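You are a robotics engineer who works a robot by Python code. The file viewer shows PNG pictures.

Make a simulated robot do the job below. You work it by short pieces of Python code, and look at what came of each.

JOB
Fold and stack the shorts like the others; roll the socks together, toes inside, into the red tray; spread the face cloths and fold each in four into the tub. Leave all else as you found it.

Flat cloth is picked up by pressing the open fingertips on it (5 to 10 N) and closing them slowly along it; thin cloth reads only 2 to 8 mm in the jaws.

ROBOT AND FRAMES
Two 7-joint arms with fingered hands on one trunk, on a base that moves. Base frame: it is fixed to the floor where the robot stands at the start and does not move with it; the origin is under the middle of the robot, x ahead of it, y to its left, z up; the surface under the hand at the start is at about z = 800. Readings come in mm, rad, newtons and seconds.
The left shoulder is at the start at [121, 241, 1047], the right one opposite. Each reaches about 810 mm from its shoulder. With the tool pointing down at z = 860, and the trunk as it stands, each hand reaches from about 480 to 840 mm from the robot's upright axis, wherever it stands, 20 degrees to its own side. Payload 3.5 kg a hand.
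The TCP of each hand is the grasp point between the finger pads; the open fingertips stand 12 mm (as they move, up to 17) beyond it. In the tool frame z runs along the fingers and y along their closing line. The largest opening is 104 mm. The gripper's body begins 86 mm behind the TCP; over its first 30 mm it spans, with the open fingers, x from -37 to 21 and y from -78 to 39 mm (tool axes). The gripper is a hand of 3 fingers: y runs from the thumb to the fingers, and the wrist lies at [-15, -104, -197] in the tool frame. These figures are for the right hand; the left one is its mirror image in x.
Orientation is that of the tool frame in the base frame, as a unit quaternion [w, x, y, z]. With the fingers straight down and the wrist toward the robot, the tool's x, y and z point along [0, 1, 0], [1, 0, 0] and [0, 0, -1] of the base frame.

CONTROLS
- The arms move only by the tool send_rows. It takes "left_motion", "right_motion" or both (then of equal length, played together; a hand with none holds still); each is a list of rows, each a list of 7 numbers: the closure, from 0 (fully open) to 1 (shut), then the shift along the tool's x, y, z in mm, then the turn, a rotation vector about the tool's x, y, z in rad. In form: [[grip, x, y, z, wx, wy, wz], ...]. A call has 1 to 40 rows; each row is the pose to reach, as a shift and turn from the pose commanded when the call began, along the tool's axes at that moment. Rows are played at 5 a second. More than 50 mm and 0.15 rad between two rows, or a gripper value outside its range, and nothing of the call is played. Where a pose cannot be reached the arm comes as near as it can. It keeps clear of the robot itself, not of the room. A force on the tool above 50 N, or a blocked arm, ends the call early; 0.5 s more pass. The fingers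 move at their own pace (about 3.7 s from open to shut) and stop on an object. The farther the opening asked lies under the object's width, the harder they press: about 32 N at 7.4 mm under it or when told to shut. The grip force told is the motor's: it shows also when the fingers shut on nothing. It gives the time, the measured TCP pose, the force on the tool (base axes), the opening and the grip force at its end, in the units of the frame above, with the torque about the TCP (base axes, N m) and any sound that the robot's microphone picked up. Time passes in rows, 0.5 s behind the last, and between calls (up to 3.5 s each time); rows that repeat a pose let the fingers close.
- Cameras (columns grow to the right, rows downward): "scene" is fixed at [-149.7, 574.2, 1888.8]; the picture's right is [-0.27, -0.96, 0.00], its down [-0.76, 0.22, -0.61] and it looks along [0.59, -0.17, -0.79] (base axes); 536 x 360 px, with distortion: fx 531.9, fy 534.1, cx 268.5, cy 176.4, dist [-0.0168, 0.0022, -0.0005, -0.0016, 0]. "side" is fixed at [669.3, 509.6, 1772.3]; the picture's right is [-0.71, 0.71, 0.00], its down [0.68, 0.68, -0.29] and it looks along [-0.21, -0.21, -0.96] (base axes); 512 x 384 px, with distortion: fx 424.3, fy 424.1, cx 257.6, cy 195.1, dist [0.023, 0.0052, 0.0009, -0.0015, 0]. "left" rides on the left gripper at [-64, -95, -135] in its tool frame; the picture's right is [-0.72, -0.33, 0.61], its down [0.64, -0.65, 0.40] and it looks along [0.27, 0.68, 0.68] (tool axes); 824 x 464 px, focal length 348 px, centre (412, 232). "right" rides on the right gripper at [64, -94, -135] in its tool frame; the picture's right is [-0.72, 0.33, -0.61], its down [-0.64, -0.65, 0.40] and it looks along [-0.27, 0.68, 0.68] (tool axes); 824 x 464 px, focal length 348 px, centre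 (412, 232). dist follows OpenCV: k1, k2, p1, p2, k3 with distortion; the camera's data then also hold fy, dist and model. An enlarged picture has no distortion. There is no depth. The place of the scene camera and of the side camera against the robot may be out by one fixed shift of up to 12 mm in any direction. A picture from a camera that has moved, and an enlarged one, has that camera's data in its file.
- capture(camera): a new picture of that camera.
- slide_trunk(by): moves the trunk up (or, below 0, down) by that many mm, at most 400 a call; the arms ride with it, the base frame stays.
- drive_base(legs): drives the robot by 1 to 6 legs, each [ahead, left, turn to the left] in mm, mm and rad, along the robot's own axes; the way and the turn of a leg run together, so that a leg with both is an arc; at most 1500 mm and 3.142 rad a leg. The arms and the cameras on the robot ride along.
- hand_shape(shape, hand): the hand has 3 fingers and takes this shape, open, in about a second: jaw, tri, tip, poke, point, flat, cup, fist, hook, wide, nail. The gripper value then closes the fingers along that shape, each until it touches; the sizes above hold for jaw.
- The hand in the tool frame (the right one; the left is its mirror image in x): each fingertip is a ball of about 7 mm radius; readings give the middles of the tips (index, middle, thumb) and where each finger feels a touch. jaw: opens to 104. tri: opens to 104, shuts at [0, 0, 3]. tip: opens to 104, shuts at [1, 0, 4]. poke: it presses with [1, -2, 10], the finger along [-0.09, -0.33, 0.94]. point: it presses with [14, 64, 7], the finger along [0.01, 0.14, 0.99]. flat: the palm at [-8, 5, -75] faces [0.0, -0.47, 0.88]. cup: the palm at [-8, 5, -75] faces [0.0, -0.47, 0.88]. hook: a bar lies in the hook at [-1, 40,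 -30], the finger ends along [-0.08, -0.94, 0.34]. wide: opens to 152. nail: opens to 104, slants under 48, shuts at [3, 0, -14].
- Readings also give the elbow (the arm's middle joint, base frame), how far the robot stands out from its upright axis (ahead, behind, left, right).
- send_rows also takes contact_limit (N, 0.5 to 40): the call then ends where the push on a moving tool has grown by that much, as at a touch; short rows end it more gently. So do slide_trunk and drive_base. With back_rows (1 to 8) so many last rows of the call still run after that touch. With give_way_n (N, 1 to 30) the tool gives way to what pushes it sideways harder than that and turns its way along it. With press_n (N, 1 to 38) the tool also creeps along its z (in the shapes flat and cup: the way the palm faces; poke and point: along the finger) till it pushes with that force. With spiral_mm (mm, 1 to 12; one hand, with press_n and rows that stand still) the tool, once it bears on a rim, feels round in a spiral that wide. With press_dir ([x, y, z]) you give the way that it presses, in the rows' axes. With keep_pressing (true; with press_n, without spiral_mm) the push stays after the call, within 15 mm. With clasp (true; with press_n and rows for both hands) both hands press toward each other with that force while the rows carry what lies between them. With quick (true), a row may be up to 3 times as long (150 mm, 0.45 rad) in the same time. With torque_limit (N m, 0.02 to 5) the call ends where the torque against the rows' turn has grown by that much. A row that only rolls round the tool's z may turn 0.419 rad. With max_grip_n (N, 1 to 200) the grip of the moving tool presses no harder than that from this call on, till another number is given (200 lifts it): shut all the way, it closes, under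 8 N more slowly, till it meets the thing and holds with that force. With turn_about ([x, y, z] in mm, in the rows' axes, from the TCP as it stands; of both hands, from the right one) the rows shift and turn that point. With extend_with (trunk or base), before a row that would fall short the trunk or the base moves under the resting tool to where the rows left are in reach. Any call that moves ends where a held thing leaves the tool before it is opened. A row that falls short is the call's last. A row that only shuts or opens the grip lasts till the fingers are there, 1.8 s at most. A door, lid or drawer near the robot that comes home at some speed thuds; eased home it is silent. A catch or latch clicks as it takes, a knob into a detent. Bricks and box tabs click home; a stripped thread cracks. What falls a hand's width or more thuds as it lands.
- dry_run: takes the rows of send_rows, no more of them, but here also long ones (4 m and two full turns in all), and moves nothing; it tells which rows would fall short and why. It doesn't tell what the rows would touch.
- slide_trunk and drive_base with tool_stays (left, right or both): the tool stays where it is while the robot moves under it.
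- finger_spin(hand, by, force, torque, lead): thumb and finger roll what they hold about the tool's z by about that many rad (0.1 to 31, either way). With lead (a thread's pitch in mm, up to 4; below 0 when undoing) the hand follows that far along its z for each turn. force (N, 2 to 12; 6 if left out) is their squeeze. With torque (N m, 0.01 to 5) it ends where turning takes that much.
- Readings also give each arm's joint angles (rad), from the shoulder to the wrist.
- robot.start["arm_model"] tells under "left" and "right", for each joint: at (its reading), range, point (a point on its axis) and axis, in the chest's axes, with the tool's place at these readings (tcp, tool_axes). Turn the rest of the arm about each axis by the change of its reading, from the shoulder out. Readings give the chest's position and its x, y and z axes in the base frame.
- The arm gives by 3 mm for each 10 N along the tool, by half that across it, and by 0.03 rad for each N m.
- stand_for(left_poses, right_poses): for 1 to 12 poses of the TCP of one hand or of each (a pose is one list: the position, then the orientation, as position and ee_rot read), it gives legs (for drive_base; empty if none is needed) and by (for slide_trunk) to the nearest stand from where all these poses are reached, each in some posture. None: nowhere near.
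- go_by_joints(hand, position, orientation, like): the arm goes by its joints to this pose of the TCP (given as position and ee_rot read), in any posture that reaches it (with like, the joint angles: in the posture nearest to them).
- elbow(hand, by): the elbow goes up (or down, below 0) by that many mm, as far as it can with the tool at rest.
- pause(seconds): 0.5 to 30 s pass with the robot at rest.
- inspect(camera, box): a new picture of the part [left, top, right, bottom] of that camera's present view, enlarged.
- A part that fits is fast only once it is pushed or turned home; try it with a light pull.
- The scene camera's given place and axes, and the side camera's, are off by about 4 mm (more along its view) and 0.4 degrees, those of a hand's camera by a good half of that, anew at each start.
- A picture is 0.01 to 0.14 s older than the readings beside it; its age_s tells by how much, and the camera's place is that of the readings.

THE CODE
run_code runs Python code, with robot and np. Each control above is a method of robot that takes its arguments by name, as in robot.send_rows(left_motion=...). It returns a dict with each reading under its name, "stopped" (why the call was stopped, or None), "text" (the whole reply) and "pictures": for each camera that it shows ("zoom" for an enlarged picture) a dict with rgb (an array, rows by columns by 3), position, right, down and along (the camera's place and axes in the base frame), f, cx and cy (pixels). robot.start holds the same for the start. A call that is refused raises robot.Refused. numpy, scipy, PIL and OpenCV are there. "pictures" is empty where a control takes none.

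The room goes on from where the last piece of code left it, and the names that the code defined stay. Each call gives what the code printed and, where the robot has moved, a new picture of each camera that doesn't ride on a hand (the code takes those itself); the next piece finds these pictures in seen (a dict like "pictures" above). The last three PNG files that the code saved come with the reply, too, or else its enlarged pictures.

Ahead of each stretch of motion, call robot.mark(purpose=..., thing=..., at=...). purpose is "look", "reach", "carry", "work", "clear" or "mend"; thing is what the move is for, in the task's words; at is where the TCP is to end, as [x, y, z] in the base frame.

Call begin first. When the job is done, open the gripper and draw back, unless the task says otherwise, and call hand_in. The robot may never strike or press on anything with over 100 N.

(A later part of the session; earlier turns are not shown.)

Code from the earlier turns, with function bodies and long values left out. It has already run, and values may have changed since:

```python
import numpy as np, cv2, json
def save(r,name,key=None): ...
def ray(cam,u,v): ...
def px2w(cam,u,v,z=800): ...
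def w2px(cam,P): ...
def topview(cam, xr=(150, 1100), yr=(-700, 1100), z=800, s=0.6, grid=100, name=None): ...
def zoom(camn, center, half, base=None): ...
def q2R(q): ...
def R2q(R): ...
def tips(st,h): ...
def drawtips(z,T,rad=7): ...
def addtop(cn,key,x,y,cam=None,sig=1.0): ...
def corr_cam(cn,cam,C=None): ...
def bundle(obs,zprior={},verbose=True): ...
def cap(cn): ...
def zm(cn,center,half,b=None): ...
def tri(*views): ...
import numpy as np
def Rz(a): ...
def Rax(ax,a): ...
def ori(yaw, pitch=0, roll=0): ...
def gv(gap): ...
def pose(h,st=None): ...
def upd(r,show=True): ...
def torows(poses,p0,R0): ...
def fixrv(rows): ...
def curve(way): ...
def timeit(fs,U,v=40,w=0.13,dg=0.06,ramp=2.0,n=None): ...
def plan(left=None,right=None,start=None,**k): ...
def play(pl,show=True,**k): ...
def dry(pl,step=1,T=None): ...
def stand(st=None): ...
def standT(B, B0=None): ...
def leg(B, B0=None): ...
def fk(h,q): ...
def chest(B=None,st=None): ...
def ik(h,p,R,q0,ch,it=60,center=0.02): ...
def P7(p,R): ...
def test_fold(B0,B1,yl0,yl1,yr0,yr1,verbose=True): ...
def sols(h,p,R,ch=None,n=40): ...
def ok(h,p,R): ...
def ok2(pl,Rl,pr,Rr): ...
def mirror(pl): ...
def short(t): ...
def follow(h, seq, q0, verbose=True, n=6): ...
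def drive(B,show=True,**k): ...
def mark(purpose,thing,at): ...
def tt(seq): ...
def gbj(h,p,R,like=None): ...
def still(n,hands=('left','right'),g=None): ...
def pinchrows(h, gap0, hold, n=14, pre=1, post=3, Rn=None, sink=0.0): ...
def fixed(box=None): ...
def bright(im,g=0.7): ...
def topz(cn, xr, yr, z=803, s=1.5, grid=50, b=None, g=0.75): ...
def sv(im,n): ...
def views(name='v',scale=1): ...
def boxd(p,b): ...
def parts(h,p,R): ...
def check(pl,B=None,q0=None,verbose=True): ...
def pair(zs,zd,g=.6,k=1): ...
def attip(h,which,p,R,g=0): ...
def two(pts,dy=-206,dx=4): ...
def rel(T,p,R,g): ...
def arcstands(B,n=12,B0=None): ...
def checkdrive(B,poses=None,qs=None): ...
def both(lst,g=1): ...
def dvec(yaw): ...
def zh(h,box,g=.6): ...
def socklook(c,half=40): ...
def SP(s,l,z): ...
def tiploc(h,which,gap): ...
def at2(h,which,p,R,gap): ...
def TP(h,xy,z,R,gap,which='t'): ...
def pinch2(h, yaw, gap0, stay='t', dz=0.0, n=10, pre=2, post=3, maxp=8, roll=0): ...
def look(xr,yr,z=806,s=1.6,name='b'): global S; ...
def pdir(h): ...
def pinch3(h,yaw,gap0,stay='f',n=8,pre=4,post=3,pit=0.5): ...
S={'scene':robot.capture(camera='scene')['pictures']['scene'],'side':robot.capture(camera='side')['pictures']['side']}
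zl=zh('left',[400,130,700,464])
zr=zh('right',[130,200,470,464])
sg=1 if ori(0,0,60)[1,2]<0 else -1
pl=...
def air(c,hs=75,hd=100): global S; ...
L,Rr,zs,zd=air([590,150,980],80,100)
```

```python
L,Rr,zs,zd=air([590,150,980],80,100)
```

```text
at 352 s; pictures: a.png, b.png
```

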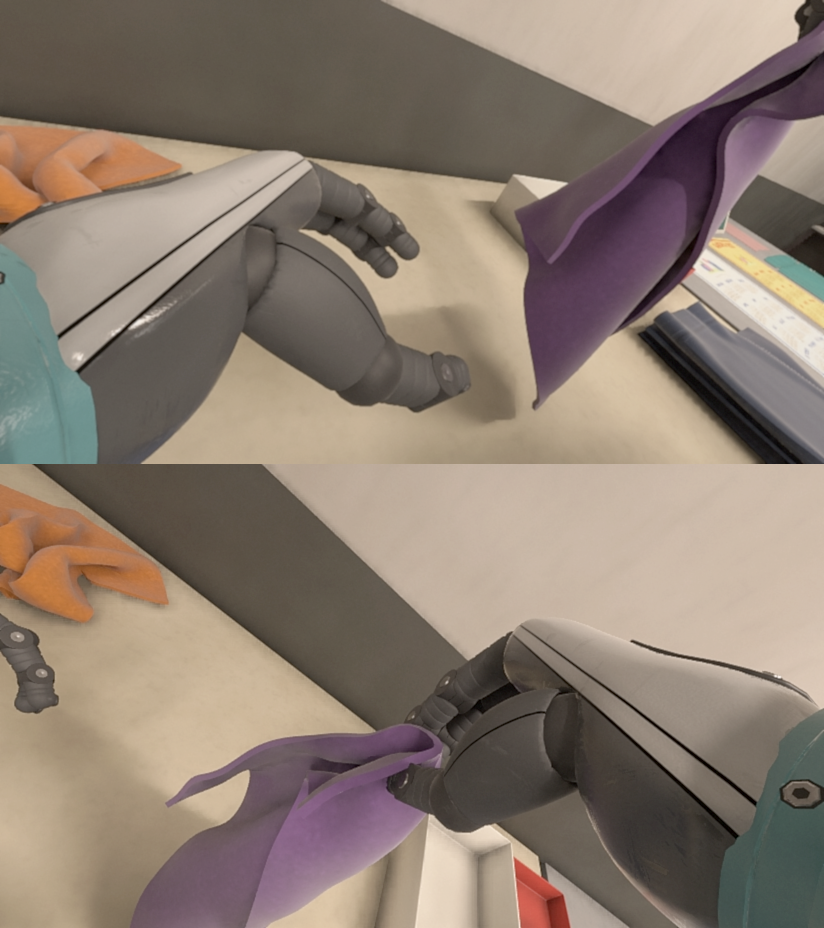

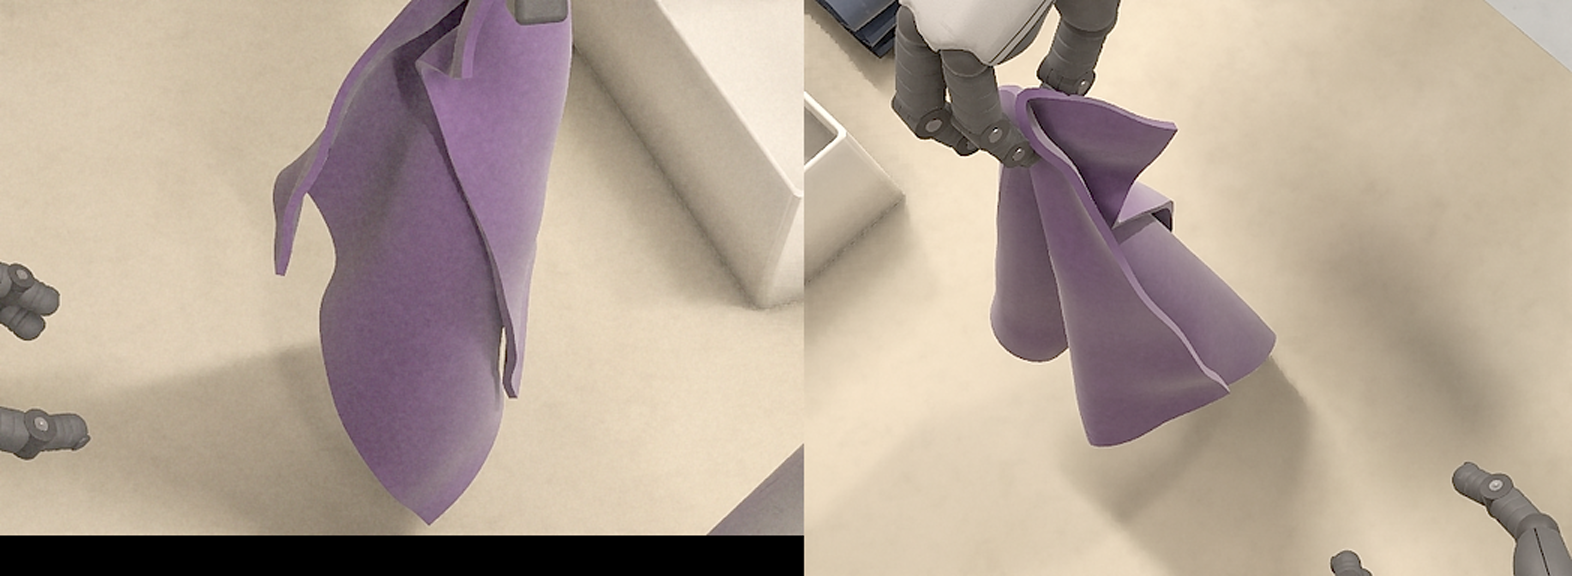

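```python
def Z(c,u,v,k=1.5): return (c,(u-(804 if c is zd else 0))/k,v/k)
B,e=tri((L,550,261),(Rr,167,340),Z(zs,281,274),Z(zd,1228,392)); print('B',B,e)
F,e=tri((L,516,212),(Rr,192,313),Z(zd,1095,444),Z(zs,277,180)); print('F',F,e)
def ray(c,u,v):
    a=px2w(c,u,v,0.); o=np.array(c['position'],float); d=a-o
    return o,d/np.linalg.norm(d)
# point on the held edge: match a side-view point with the edge polyline in the left view
def onpoly(c1,c2,poly):
    best=None
    for (a,b) in zip(poly[:-1],poly[1:]):
        for t in np.linspace(0,1,30):
            uv=np.array(a)*(1-t)+np.array(b)*t; P,e=tri(c1,(c2,uv[0],uv[1]))
            if best is None or e[0]<best[1]: best=(P,e[0])
    return best
poly=[(550,261),(572,232),(603,200),(635,172),(670,135),(700,110),(760,72)]
for uv in[(1195,352),(1165,318),(1135,285)]: print(onpoly(Z(zd,*uv),L,poly))
```

```text
B [609.9 202.5 972.7] [0.7, 0.7, 0.4, 1.5]
F [662.2 189.1 972.4] [3.6, 26.2, 18.3, 6.4]
Traceback (most recent call last):
  File "code2", line 17, in px2w
    d=ray(cam,u,v); t=(z-cam['position'][2])/d[:,2]
  File "code117", line 6, in ray
    a=px2w(c,u,v,0.); o=np.array(c['position'],float); d=a-o
  File "code2", line 17, in px2w
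    d=ray(cam,u,v); t=(z-cam['position'][2])/d[:,2]
  File "code117", line 6, in ray
    a=px2w(c,u,v,0.); o=np.array(c['position'],float); d=a-o
RecursionError: maximum recursion depth exceeded
at 352 s; pictures: none, as the robot has not moved
```

```python
def ray(cam,u,v):
    u=np.atleast_1d(np.array(u,float)); v=np.atleast_1d(np.array(v,float))
    fx=cam['f']; fy=cam.get('fy',fx) or fx
    if cam.get('dist') is not None and np.any(np.array(cam['dist'])!=0):
        K=np.array([[fx,0,cam['cx']],[0,fy,cam['cy']],[0,0,1.]])
        xy=cv2.undistortPoints(np.stack([u,v],1).reshape(-1,1,2),K,np.array(cam['dist'],float)).reshape(-1,2)
    else: xy=np.stack([(u-cam['cx'])/fx,(v-cam['cy'])/fy],1)
    d=xy[:,:1]*np.array(cam['right'])+xy[:,1:]*np.array(cam['down'])+np.array(cam['along'])
    return d/np.linalg.norm(d,axis=1,keepdims=True)
sc=corr_cam('scene',S['scene']); sd=corr_cam('side',S['side'])
for c in(L,Rr,zs,zd,sc,sd):
    P=np.array([610,202,972.]); uv=w2px(c,P)[0]; print(uv.round(1),px2w(c,uv[0],uv[1],972).round(2))
P=np.array([800,-300,800.]); uv=w2px(sc,P)[0]; print(px2w(sc,uv[0],uv[1],800))
print(tri((L,550,261),(Rr,167,340),Z(zs,281,274),Z(zd,1228,392)))
for uv in[(1195,352),(1165,318),(1135,285)]: print(onpoly(Z(zd,*uv),L,poly))
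for uv in[(1180,412),(1140,436),(1100,445)]: print('low',onpoly(Z(zd,*uv),L,[(550,261),(533,240),(516,212)]))
```

```text
[548.6 261.6] [609.98 202.05 972.  ]
[166.7 339.8] [610.05 202.01 972.  ]
[187.5 183.6] [609.98 201.99 972.  ]
[281.4 259.4] [609.96 201.97 972.  ]
[328.1 128.9] [609.98 201.99 972.  ]
[167.6 191.4] [609.96 201.97 972.  ]
[ 800.00028191 -300.0482969   800.        ]
(array([609.9, 202.5, 972.7]), [0.7, 0.7, 0.4, 1.5])
(array([ 611.5,  197. , 1024.7]), 0.0)
(array([ 612.3,  185.9, 1052.7]), 0.0)
(array([ 613.5,  177.5, 1082.7]), 0.0)
low (array([634.8, 193.9, 970.5]), 0.0)
low (array([657.8, 190.2, 973.1]), 0.0)
low (array([674.9, 176.9, 967.9]), 0.7)
at 352 s; pictures: none, as the robot has not moved
```

```python
pr,_=pose('right'); prn=np.array([585,135,1149.]); dy=-36
Bn=prn+Rz(dy)@(B-pr); hd=-14+dy
G=Bn+dvec(hd)*20+[0,0,20]; Rl=ori(hd+90,0,-68); print(Bn.round(),G.round(),Rl[:,2].round(2))
pl=plan(left=[(G-Rl[:,2]*72,Rl,gv(46))],right=[(prn,ori(dy,14),1)],v=14,w=0.07)
q=check(pl); check(plan(left=[(G,Rl,gv(46))],start={'left':pl['left'][-1]}),q0=q); print(len(pl['left']))
r=play(pl)
L,Rr,zs,zd=air([610,170,990],70,90)
```

```text
[639. 192. 972.] [652. 177. 992.] [ 0.6  -0.71 -0.37]
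left clearance (138, 'elbow', 'table', 9) joint margin (np.float64(0.25), 4, 9) ikerr 0 q_end [ 1.64  0.56 -1.24  2.23  0.31 -1.54  2.6 ]
right clearance (267, 'elbow', 'stack', 0) joint margin (np.float64(0.03), 6, 8) ikerr 0 q_end [ 2.54  0.1  -1.58  1.35  1.33 -1.98  1.65]
left clearance (128, 'elbow', 'table', 3) joint margin (np.float64(0.31), 4, 0) ikerr 0 q_end [ 1.61  0.39 -1.31  1.98  0.21 -1.44  2.61]
14
t 355.1 stopped: None base [15.4, 197.2, -0.002]
  left [607.8, 229.0, 1020.0] F [-0.2, 1.5, -2.0] gap 46.0 gf 0.0 q [1.66, 0.57, -1.26, 2.24, 0.32, -1.54, 2.62]
  right [585.0, 134.9, 1149.1] F [1.1, -0.1, -0.5] gap 9.9 gf 15.6 q [2.6, 0.09, -1.66, 1.35, 1.4, -1.92, 1.67]
   > left joints allow a turn about the tool's z of: [1.745, -1.047]
   > right joints allow a turn about the tool's z of: [0.873, -2.618]
at 356 s; pictures: scene, side, a.png, b.png
```

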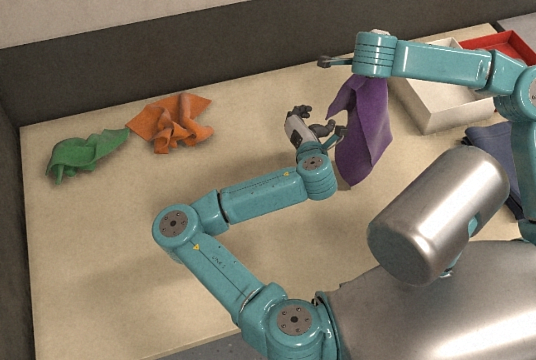

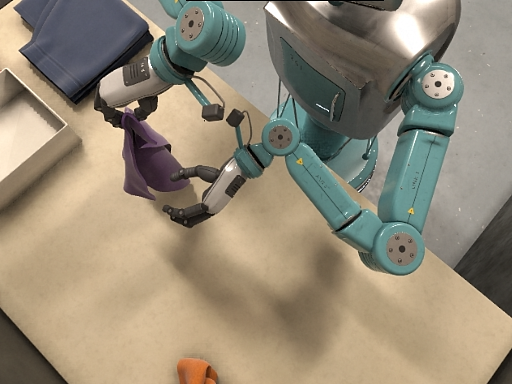

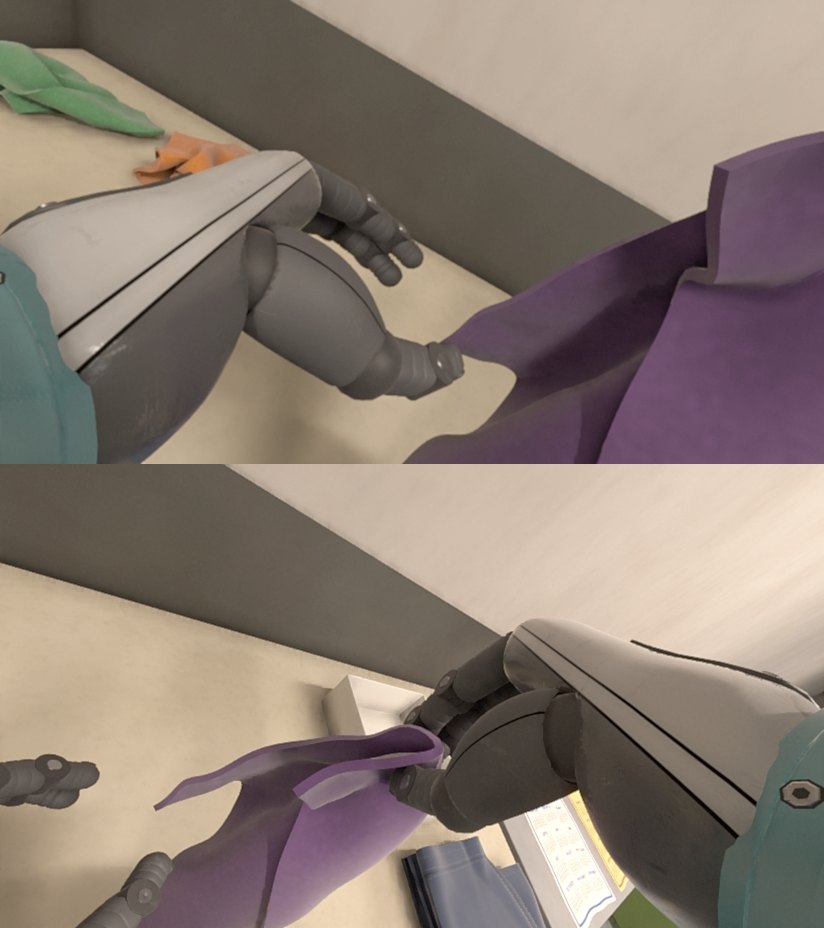

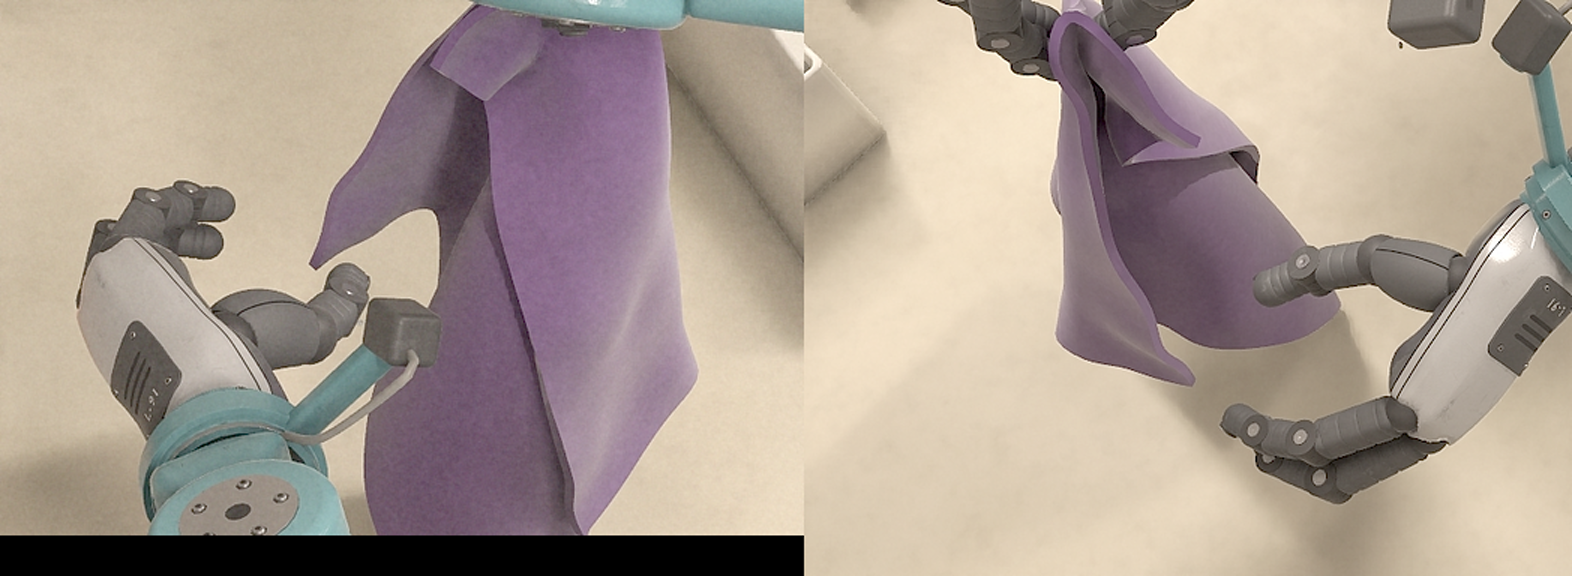

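```python
B,e=tri((Rr,155,343),Z(zs,316,266),Z(zd,1191,384)); print('B',B,e)
lowp=[(155,343),(200,327),(243,315)]
for uv in[(1140,374),(1090,360)]: print('low',onpoly(Z(zd,*uv),zs,[(316/1.5,266/1.5),(360/1.5,238/1.5),(410/1.5,212/1.5),(435/1.5,210/1.5)]))
for uv in[(1160,345),(1145,290)]: print('up',onpoly(Z(zd,*uv),zs,[(316/1.5,266/1.5),(328/1.5,205/1.5),(365/1.5,150/1.5),(395/1.5,95/1.5),(440/1.5,40/1.5)]))
```

```text
B [638.6 196.9 971.9] [1.0, 0.8, 1.2]
low (array([652.4, 175.6, 966.4]), 0.0)
low (array([664.5, 151.8, 961.4]), 0.1)
up (array([ 638.1,  191.9, 1015.4]), 0.2)
up (array([ 627.9,  184.7, 1054.3]), 0.1)
at 356 s; pictures: none, as the robot has not moved
```

```python
Rl=ori(35,0,-68); G=np.array([649,178,987.])
pl=plan(left=[(G,Rl,gv(40))],v=14)
seq=pl['left']+[(G,Rl,gv(g)) for g in(33,26,19,12,5)]+[(G,Rl,1.0)]*4
r=play({'left':seq},max_grip_n=15); print(r['left_fingertips'])
L,Rr,zs,zd=air([630,170,1000],45,60)
```

```text
t 361.2 stopped: None base [15.4, 197.2, -0.002]
  left [650.0, 177.8, 987.0] F [-1.2, 1.7, -1.7] gap 10.1 gf 14.7 q [1.61, 0.44, -1.32, 1.99, 0.23, -1.32, 2.59]
  right [585.0, 135.0, 1149.1] F [1.1, 0.0, -0.5] gap 9.9 gf 15.3 q [2.6, 0.09, -1.66, 1.35, 1.4, -1.92, 1.66]
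   > left joints allow a turn about the tool's z of: [1.396, -1.571]
[[-5.5, 9.6, 2.8], [11.0, 8.5, 2.1], [-1.6, -6.8, 0.9]]
at 362 s; pictures: scene, side, a.png, b.png
```

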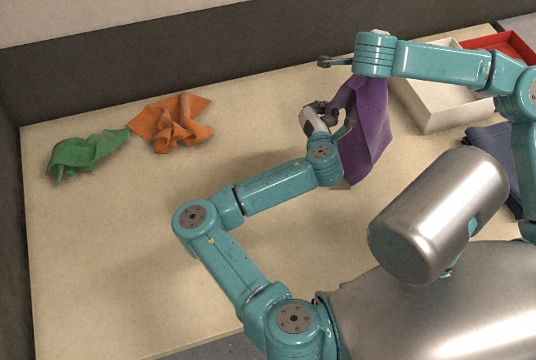

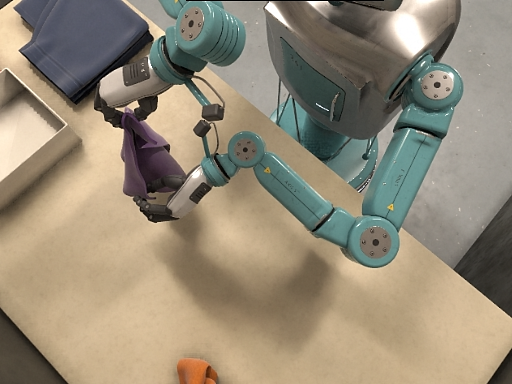

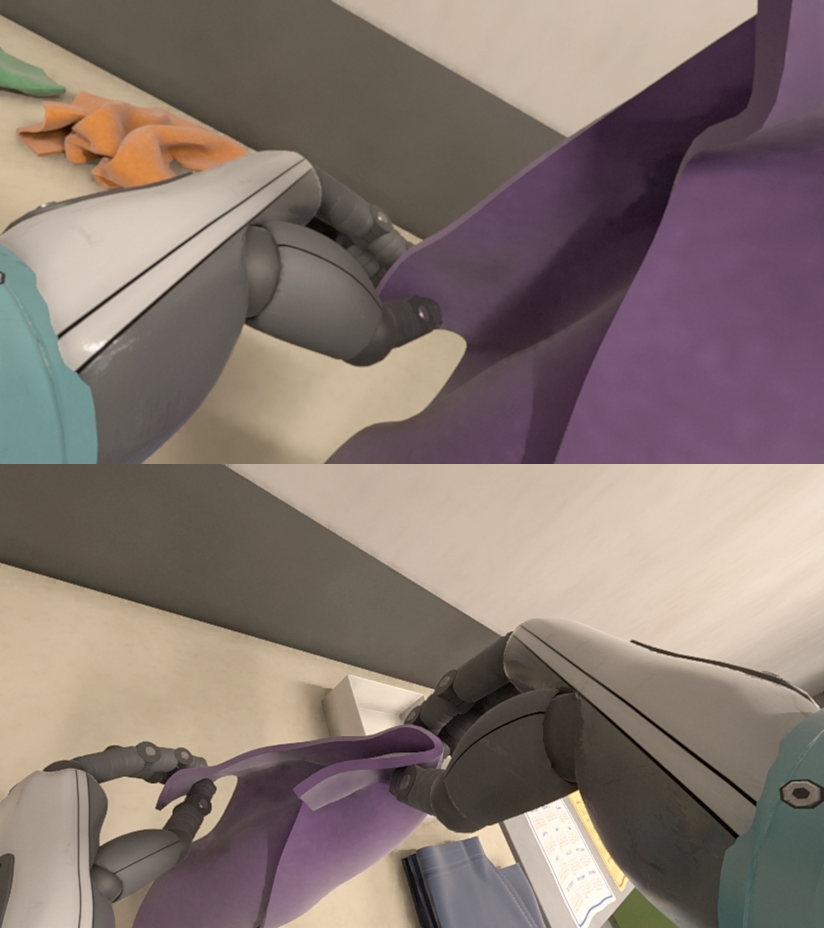

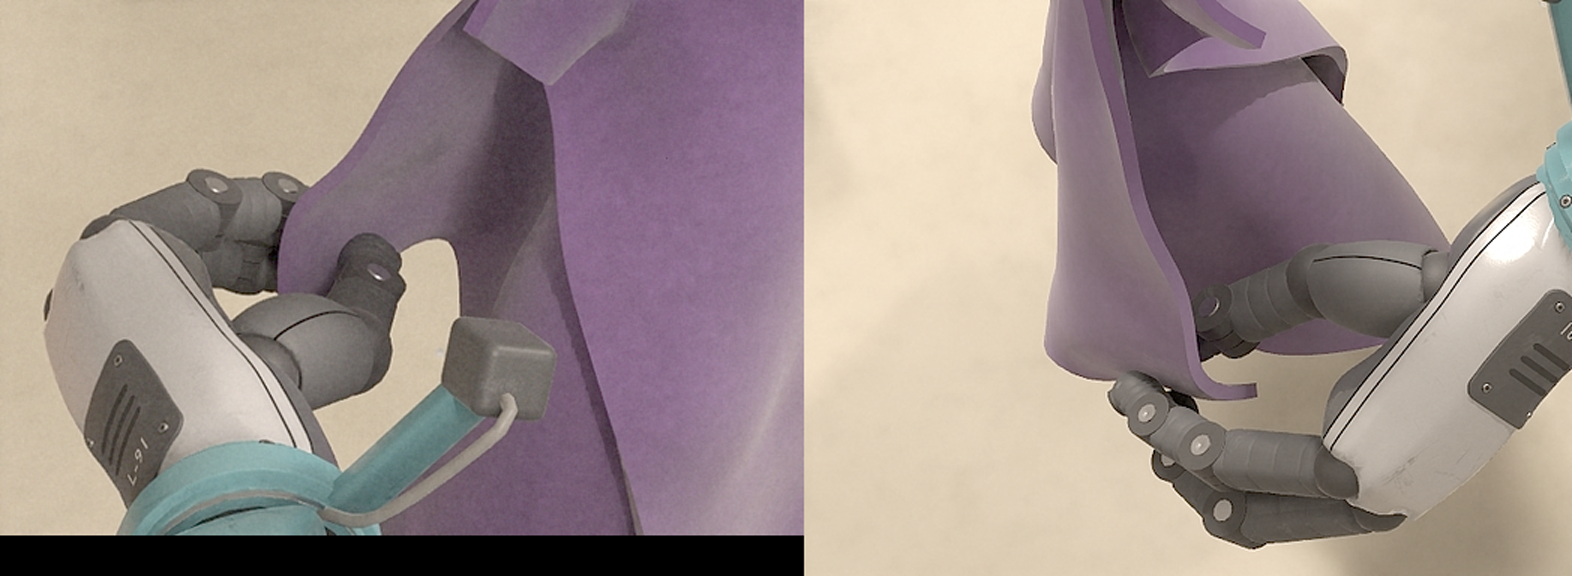

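```python
mark('work','purple face cloth',[735,270,1105])
WL=[((672,232,1030),ori(18,12,-48),1),((705,268,1078),ori(0,24,-25),1),((735,268,1105),ori(-10,30,-12),1)]
WR=[((622,115,1148),ori(-5,14,-5),1),((680,98,1125),ori(35,10,-15),1),((735,88,1098),ori(66,6,-26),1)]
pl=plan(left=WL,right=WR,v=18,w=0.11); q=check(pl)
print([round(np.linalg.norm(a[0]-b[0])) for a,b in zip(pl['left'],pl['right'])])
r=play(pl); print(r['left_fingertips'])
L,Rr,zs,zd=air([735,180,960],85,110)
```

```text
left clearance (132, 'elbow', 'table', 0) joint margin (np.float64(0.44), 7, 0) ikerr 0 q_end [ 2.15  0.53 -1.48  1.47  1.03 -0.91  1.02]
right clearance (234, 'elbow', 'stack', 18) joint margin (np.float64(0.1), 6, 0) ikerr 0 q_end [ 2.19  0.38 -1.4   1.    1.69 -1.13 -0.62]
[179, 176, 174, 173, 173, 173, 174, 174, 175, 177, 178, 178, 178, 177, 177, 178, 179, 180, 180]
t 366.1 stopped: None base [15.4, 197.2, -0.002]
  left [734.8, 266.4, 1104.6] F [-0.1, -0.4, -1.8] gap 5.1 gf 14.7 q [2.14, 0.52, -1.46, 1.47, 1.03, -0.91, 1.01]
  right [734.7, 88.2, 1098.2] F [0.7, 2.0, -1.0] gap 9.4 gf 14.7 q [2.19, 0.38, -1.39, 1.0, 1.69, -1.13, -0.61]
   > left joints allow a turn about the tool's z of: [1.396, -1.571]
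   > right joints allow a turn about the tool's z of: [2.443, -0.349]
[[-5.2, 9.0, 3.3], [10.0, 7.8, 2.6], [-0.8, -6.0, 2.1]]
at 367 s; pictures: scene, side, a.png, b.png
```

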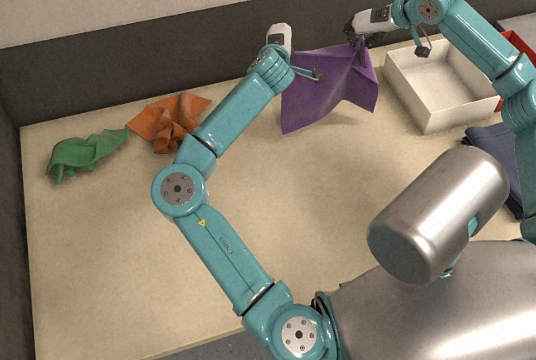

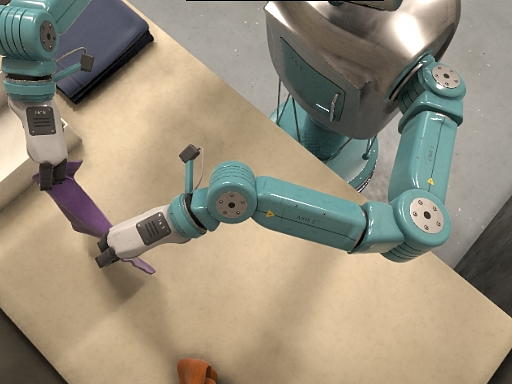

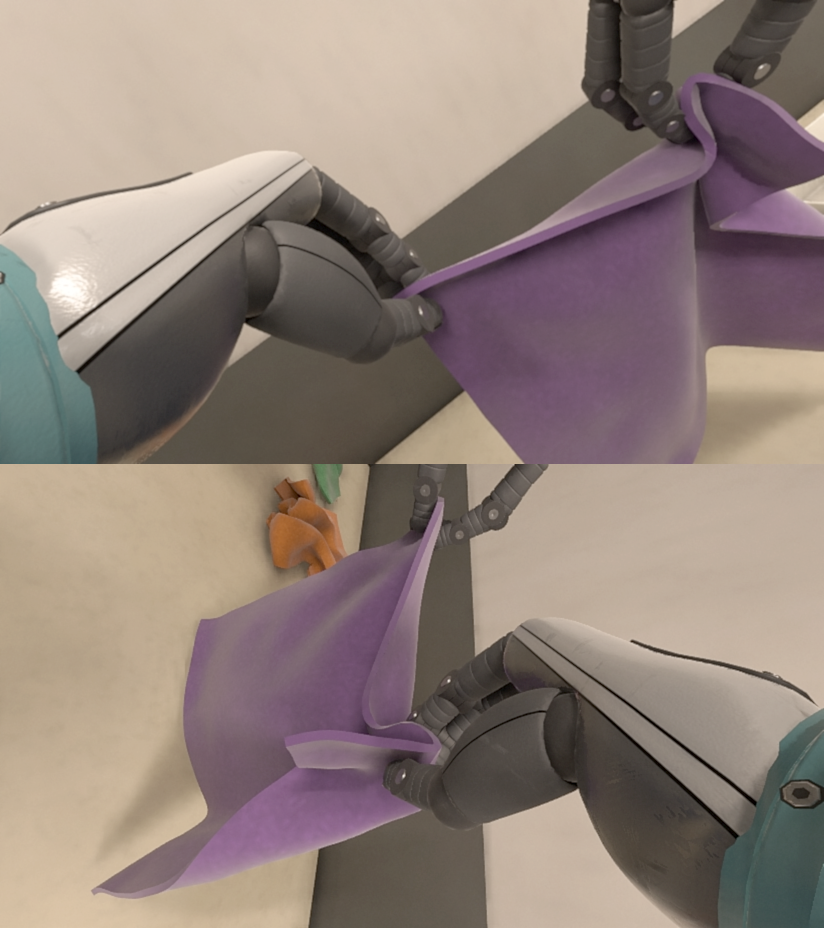

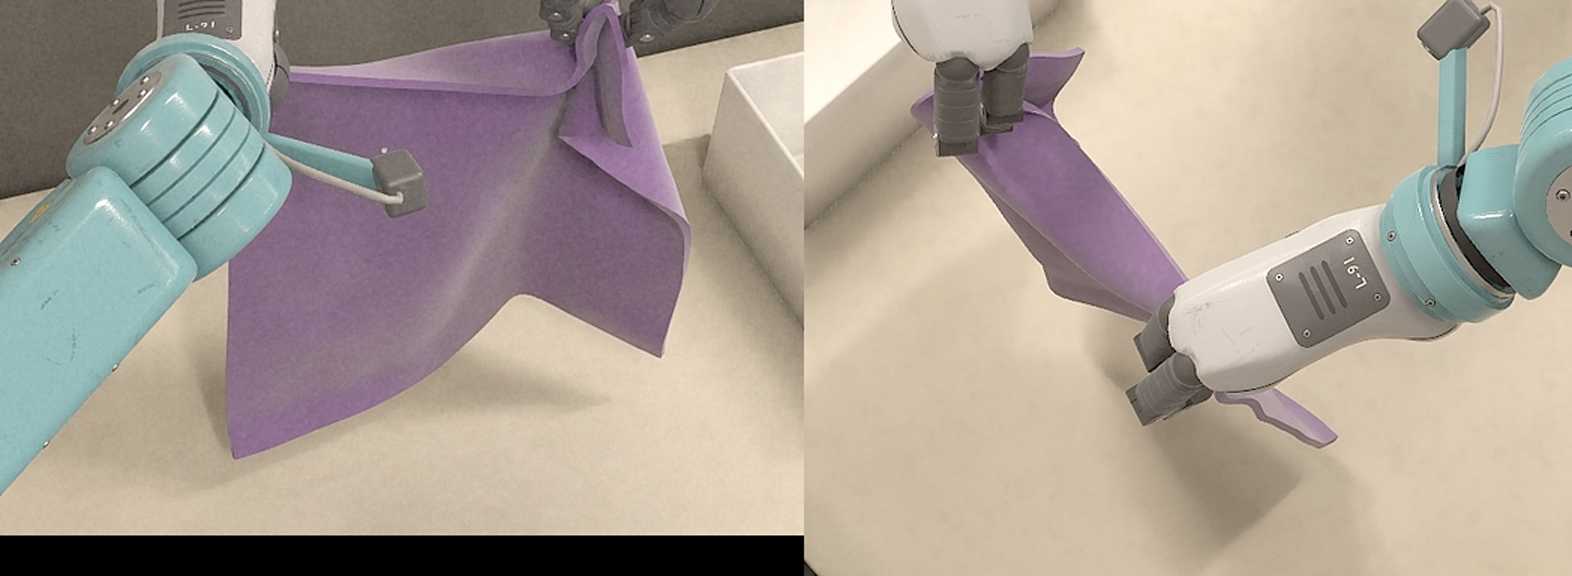

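```python
print('C',tri((Rr,200,156),Z(zs,235,458),Z(zd,1335,440)))
print('D',tri((Rr,93,428),Z(zs,661,356)))
print('bend',tri((Rr,207,347),Z(zs,518,294)))
zl=zh('left',[330,220,510,380]); zr=zh('right',[380,0,500,110]); sv(pair(zl,zr,g=.6),'a.png')
```

```text
C (array([742. , 269.7, 832.8]), [0.6, 1.0, 0.6])
D (array([737.9,  14.5, 847.6]), [0.9, 0.9])
bend (array([798.1,  80.4, 858.2]), [0.8, 0.8])
at 367 s; pictures: a.png
```

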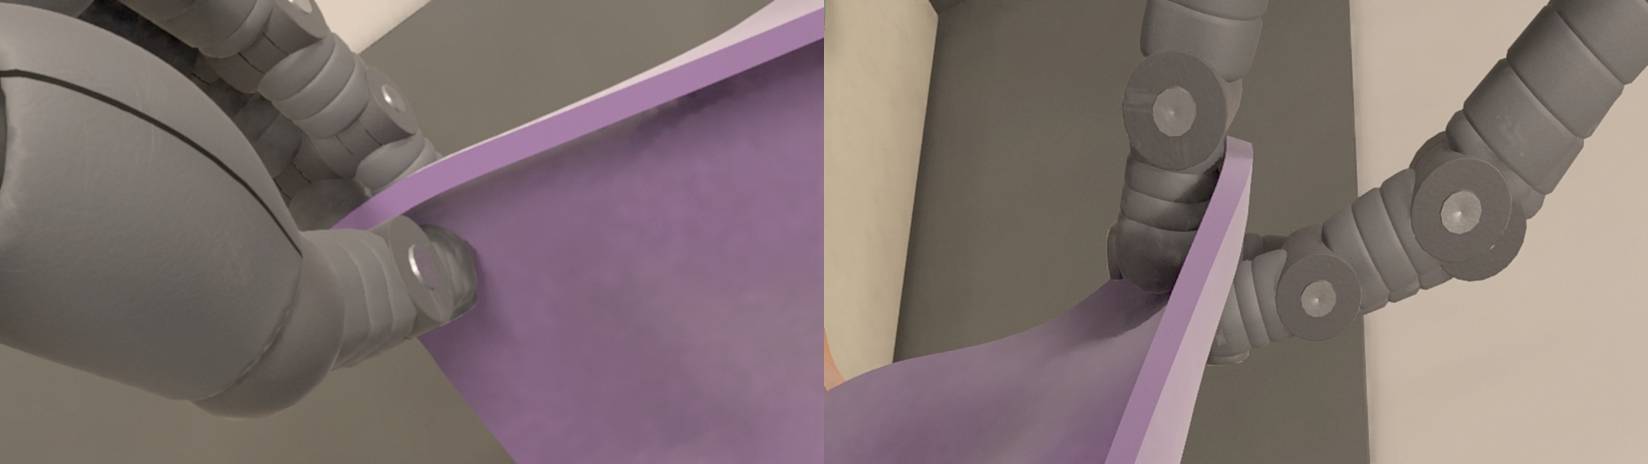

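```python
mark('work','purple face cloth',[470,290,824])
WL=[((728,266,1076),ori(-10,30,-12),1),((672,278,1050),ori(-10,28,-10),1),((600,288,985),ori(-10,24,-8),1),((525,290,892),ori(-8,16,-4),1),((470,290,826),ori(-6,10,0),1)]
WR=[((728,96,1052),ori(66,6,-26),1),((672,110,1030),ori(68,5,-25),1),((600,119,975),ori(68,4,-22),1),((525,120,890),ori(68,3,-14),1),((470,120,826),ori(68,2,-4),1)]
pl=plan(left=WL,right=WR,v=[12,14,18,18,14]); q=check(pl)
print([round(np.linalg.norm(a[0]-b[0])) for a,b in zip(pl['left'],pl['right'])])
r=play(pl); print(r['left_fingertips'])
L,Rr=views('a'); look((380,840),(-40,380),z=804,s=1.85)
```

```text
left clearance (79, 'palm', 'table', 28) joint margin (np.float64(0.03), 4, 26) ikerr 2 q_end [ 1.81  0.62 -1.76  2.48  0.58 -1.65  1.78]
right clearance (83, 'palm', 'table', 28) joint margin (np.float64(0.28), 4, 27) ikerr 0 q_end [ 1.82  0.85 -1.65  2.23  1.25 -0.85  0.28]
[178, 177, 176, 174, 171, 170, 169, 169, 169, 169, 169, 169, 169, 169, 169, 170, 170, 170, 170, 170, 170, 170, 170, 170, 170, 170, 170, 170, 170]
t 373.6 stopped: None base [15.4, 197.2, -0.002]
  left [470.5, 291.8, 825.5] F [0.7, 0.6, 0.1] gap 5.3 gf 15.2 q [1.82, 0.64, -1.77, 2.5, 0.57, -1.63, 1.78]
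  right [470.3, 119.6, 825.4] F [0.8, -0.4, 0.4] gap 9.7 gf 15.0 q [1.82, 0.85, -1.65, 2.23, 1.25, -0.85, 0.27]
   > left joints allow a turn about the tool's z of: [1.222, -1.222]
   > right joints allow a turn about the tool's z of: [2.269, -3.491]
[[-5.2, 9.0, 3.3], [10.0, 7.8, 2.6], [-1.6, -7.3, 2.1]]
at 374 s; pictures: scene, side, a.png, b.png
```

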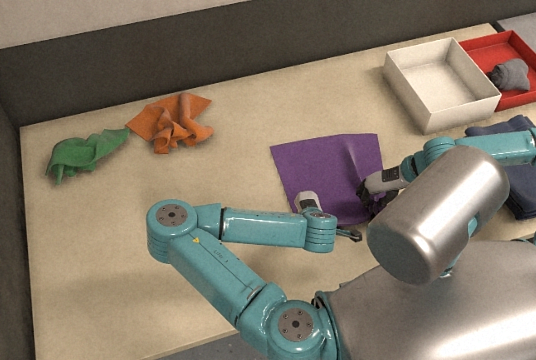

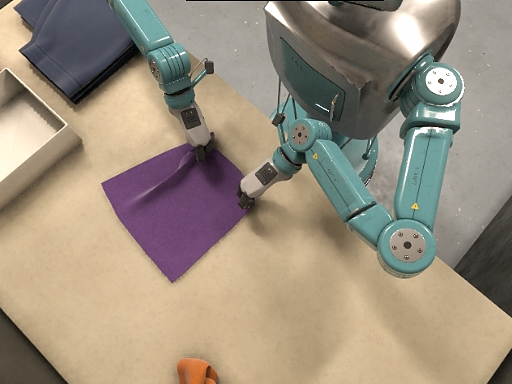

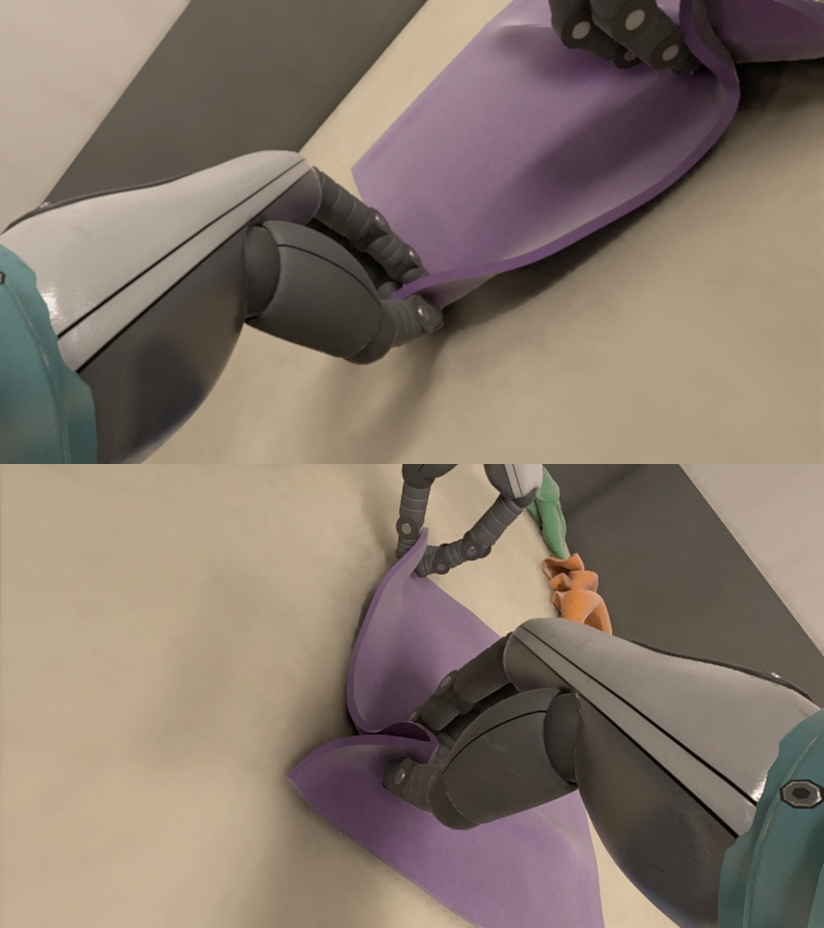

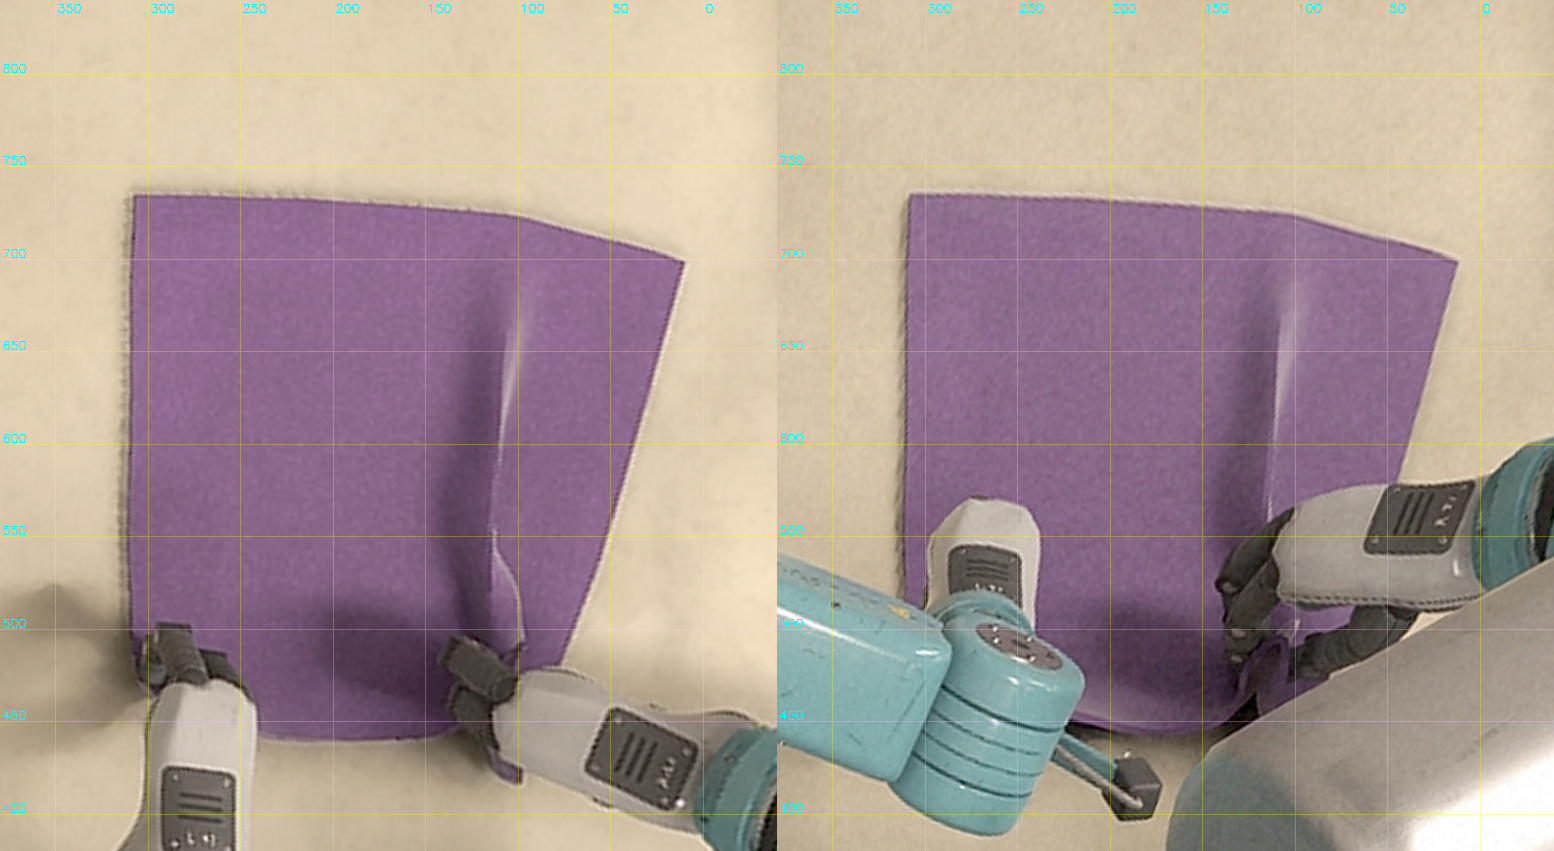

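```python
mark('work','purple face cloth',[477,86,815])
p0,R0=pose('right'); f0=p0+R0@tiploc('right','f',9); f0[2]=815.5
seq=[at2('right','f',f0,ori(72,1),9)[:2]+(1.0,)]
seq=[(0.5*(p0+seq[0][0]),ori(70,1.5,-2),1.0)]+seq*3
for i,g in enumerate(np.linspace(12,78,12)):
    a=at2('right','f',f0,ori(np.interp(i,[0,7,11],[74,92,96]),0.8),g); seq.append(a)
seq+=[seq[-1]]
check({'right':seq})
r=play({'right':seq},press_n=5); print(tips(r,'right').round(1))
L,Rr=views('a'); look((380,840),(-40,380),z=804,s=1.85)
```

```text
right clearance (75, 'palm', 'table', 1) joint margin (np.float64(0.32), 4, 0) ikerr 0 q_end [ 1.76  0.85 -1.58  1.93  1.91 -0.99 -0.74]
t 377.3 stopped: None base [15.4, 197.2, -0.002]
  left [470.7, 291.8, 825.6] F [0.7, 0.9, 0.0] gap 5.3 gf 14.9 q [1.82, 0.64, -1.77, 2.5, 0.57, -1.63, 1.78]
  right [479.7, 84.0, 818.3] F [0.3, -0.3, 0.0] gap 80.3 gf 0.1 q [1.74, 0.86, -1.55, 1.94, 1.89, -1.0, -0.72]
   > right joints allow a turn about the tool's z of: [2.967, -2.793]
[[469.5 128.9 815.3]
 [485.9 131.2 815.1]
 [486.4  37.4 815.2]]
at 377 s; pictures: scene, side, a.png, b.png
```

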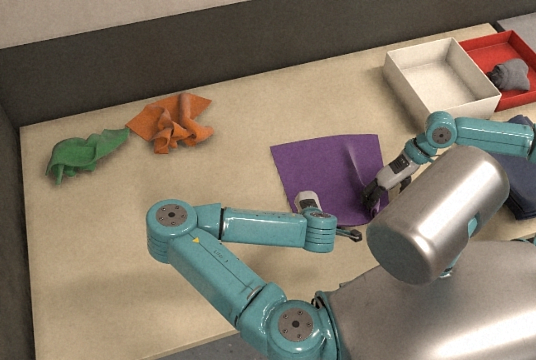

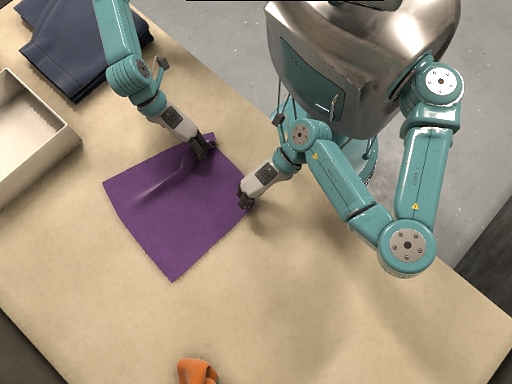

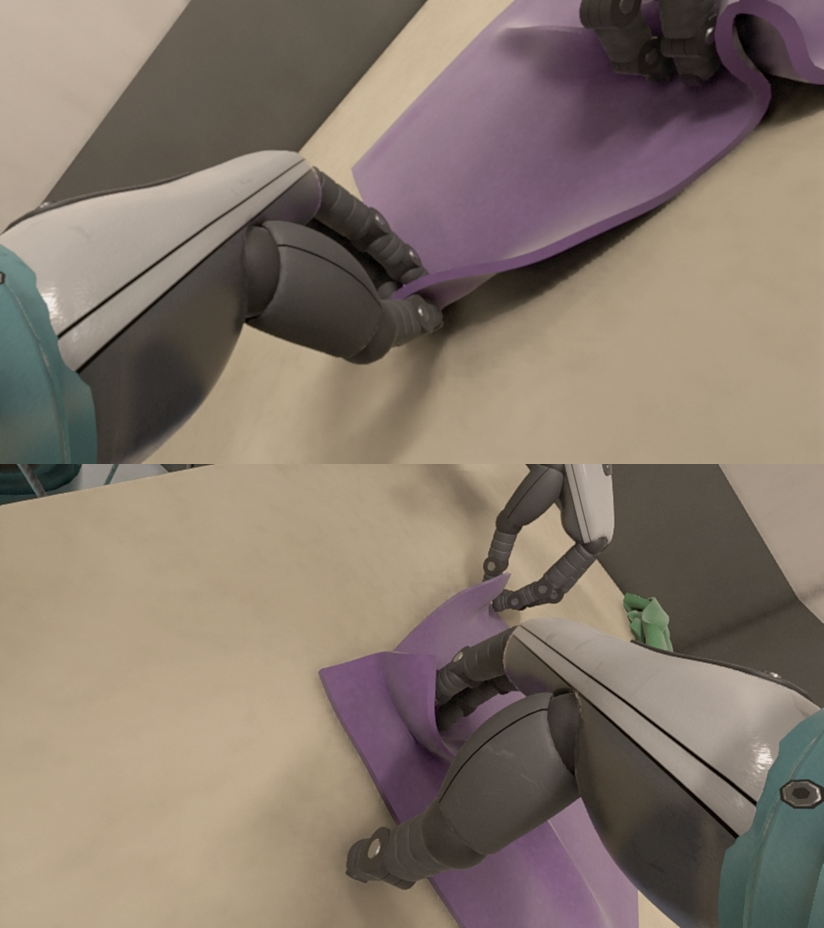

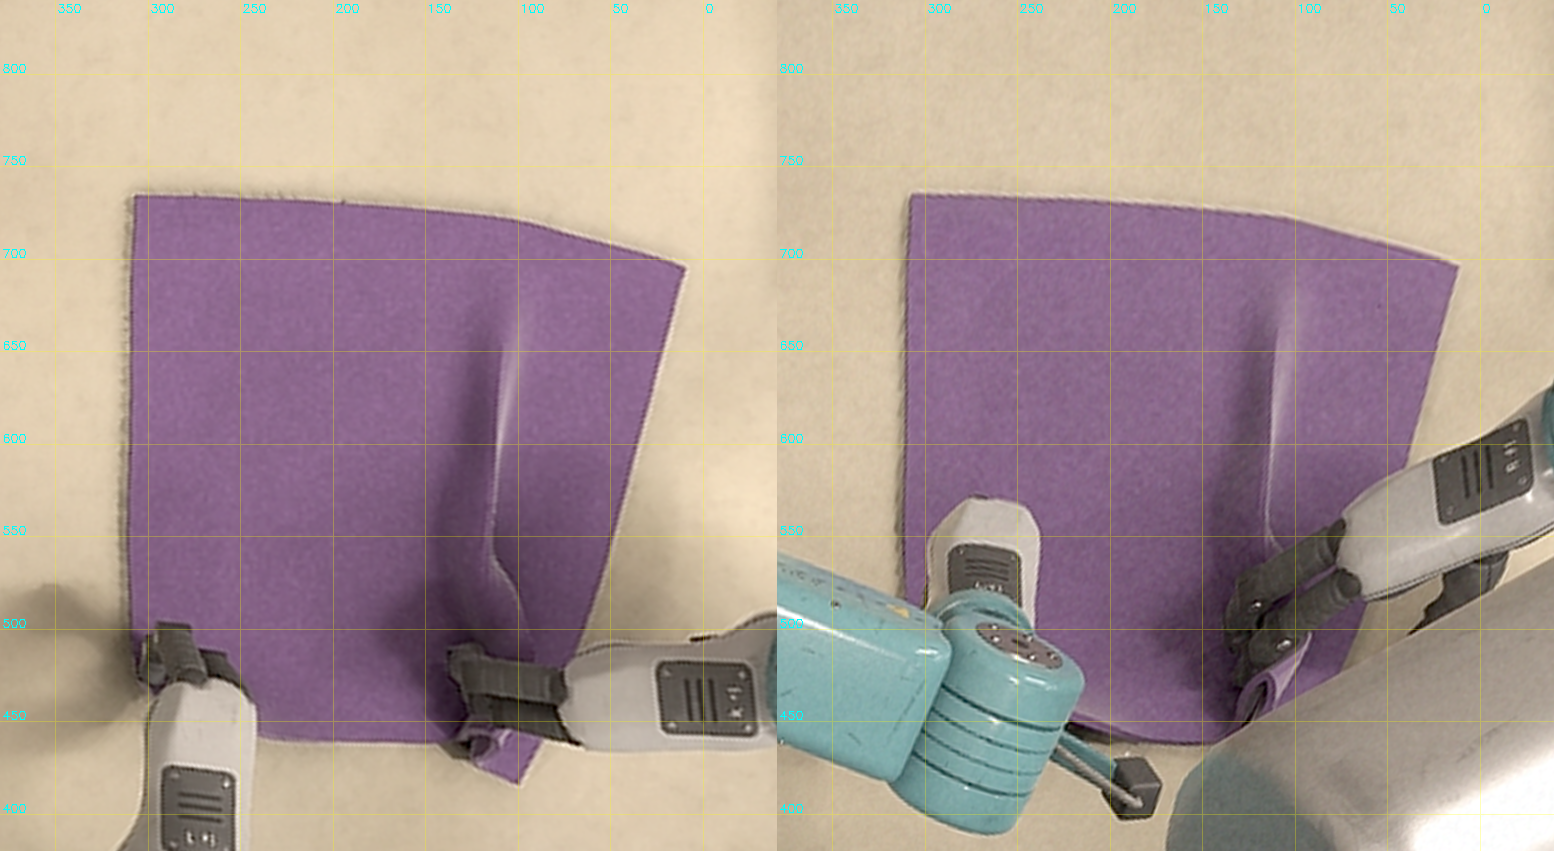

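```python
mark('mend','purple face cloth',[487,76,815])
p0,R0=pose('right'); f0=p0+R0@tiploc('right','f',80)
seq=[at2('right','f',f0,ori(np.interp(g,[26,80],[93,96]),np.interp(g,[26,40,70,80],[-2,-3,-2,0])),g) for g in np.linspace(73,26,8)]
seq+=[at2('right','f',f0-[0,0,1.5],ori(93,0.6),26)]
r=play({'right':seq}); print(tips(r,'right').round(1))
zr=zh('right',[280,170,520,400])
p0,R0=pose('right'); f0=p0+R0@tiploc('right','f',26)
seq=[(p0,R0,gv(26))]*4+[at2('right','f',f0,ori(np.interp(g,[26,94],[93,104]),0.8),g) for g in np.linspace(31,94,12)]
seq+=[seq[-1]]
r=play({'right':seq},press_n=5); print(tips(r,'right').round(1))
zr2=zh('right',[240,170,520,464]); sv(pair(zr,zr2),'a.png')
look((380,840),(-40,380),z=804,s=1.85)
```

```text
t 379.6 stopped: None base [15.4, 197.2, -0.002]
  left [470.6, 291.9, 825.7] F [0.8, 0.9, 0.3] gap 5.3 gf 15.1 q [1.82, 0.64, -1.77, 2.5, 0.57, -1.63, 1.78]
  right [476.5, 110.3, 817.5] F [0.3, -0.7, 0.1] gap 24.8 gf 0.0 q [1.74, 0.79, -1.57, 1.96, 1.81, -0.96, -0.57]
   > right joints allow a turn about the tool's z of: [2.967, -2.793]
[[470.4 125.1 814.7]
 [486.6 131.2 813.5]
 [477.7  93.  815.2]]
t 384.0 stopped: None base [15.4, 197.2, -0.002]
  left [470.4, 291.7, 825.8] F [0.7, 1.0, 0.2] gap 5.3 gf 15.1 q [1.82, 0.64, -1.77, 2.5, 0.57, -1.63, 1.78]
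  right [488.7, 77.4, 813.1] F [0.2, -0.6, 5.3] gap 96.8 gf 9.4 q [1.69, 0.81, -1.5, 1.82, 1.97, -1.11, -0.94]
   > right joints allow a turn about the tool's z of: [3.142, -2.443]
[[469.6 129.  809.5]
 [485.2 137.  810.7]
 [502.7  20.9 809.5]]
at 385 s; pictures: scene, side, a.png, b.png
```

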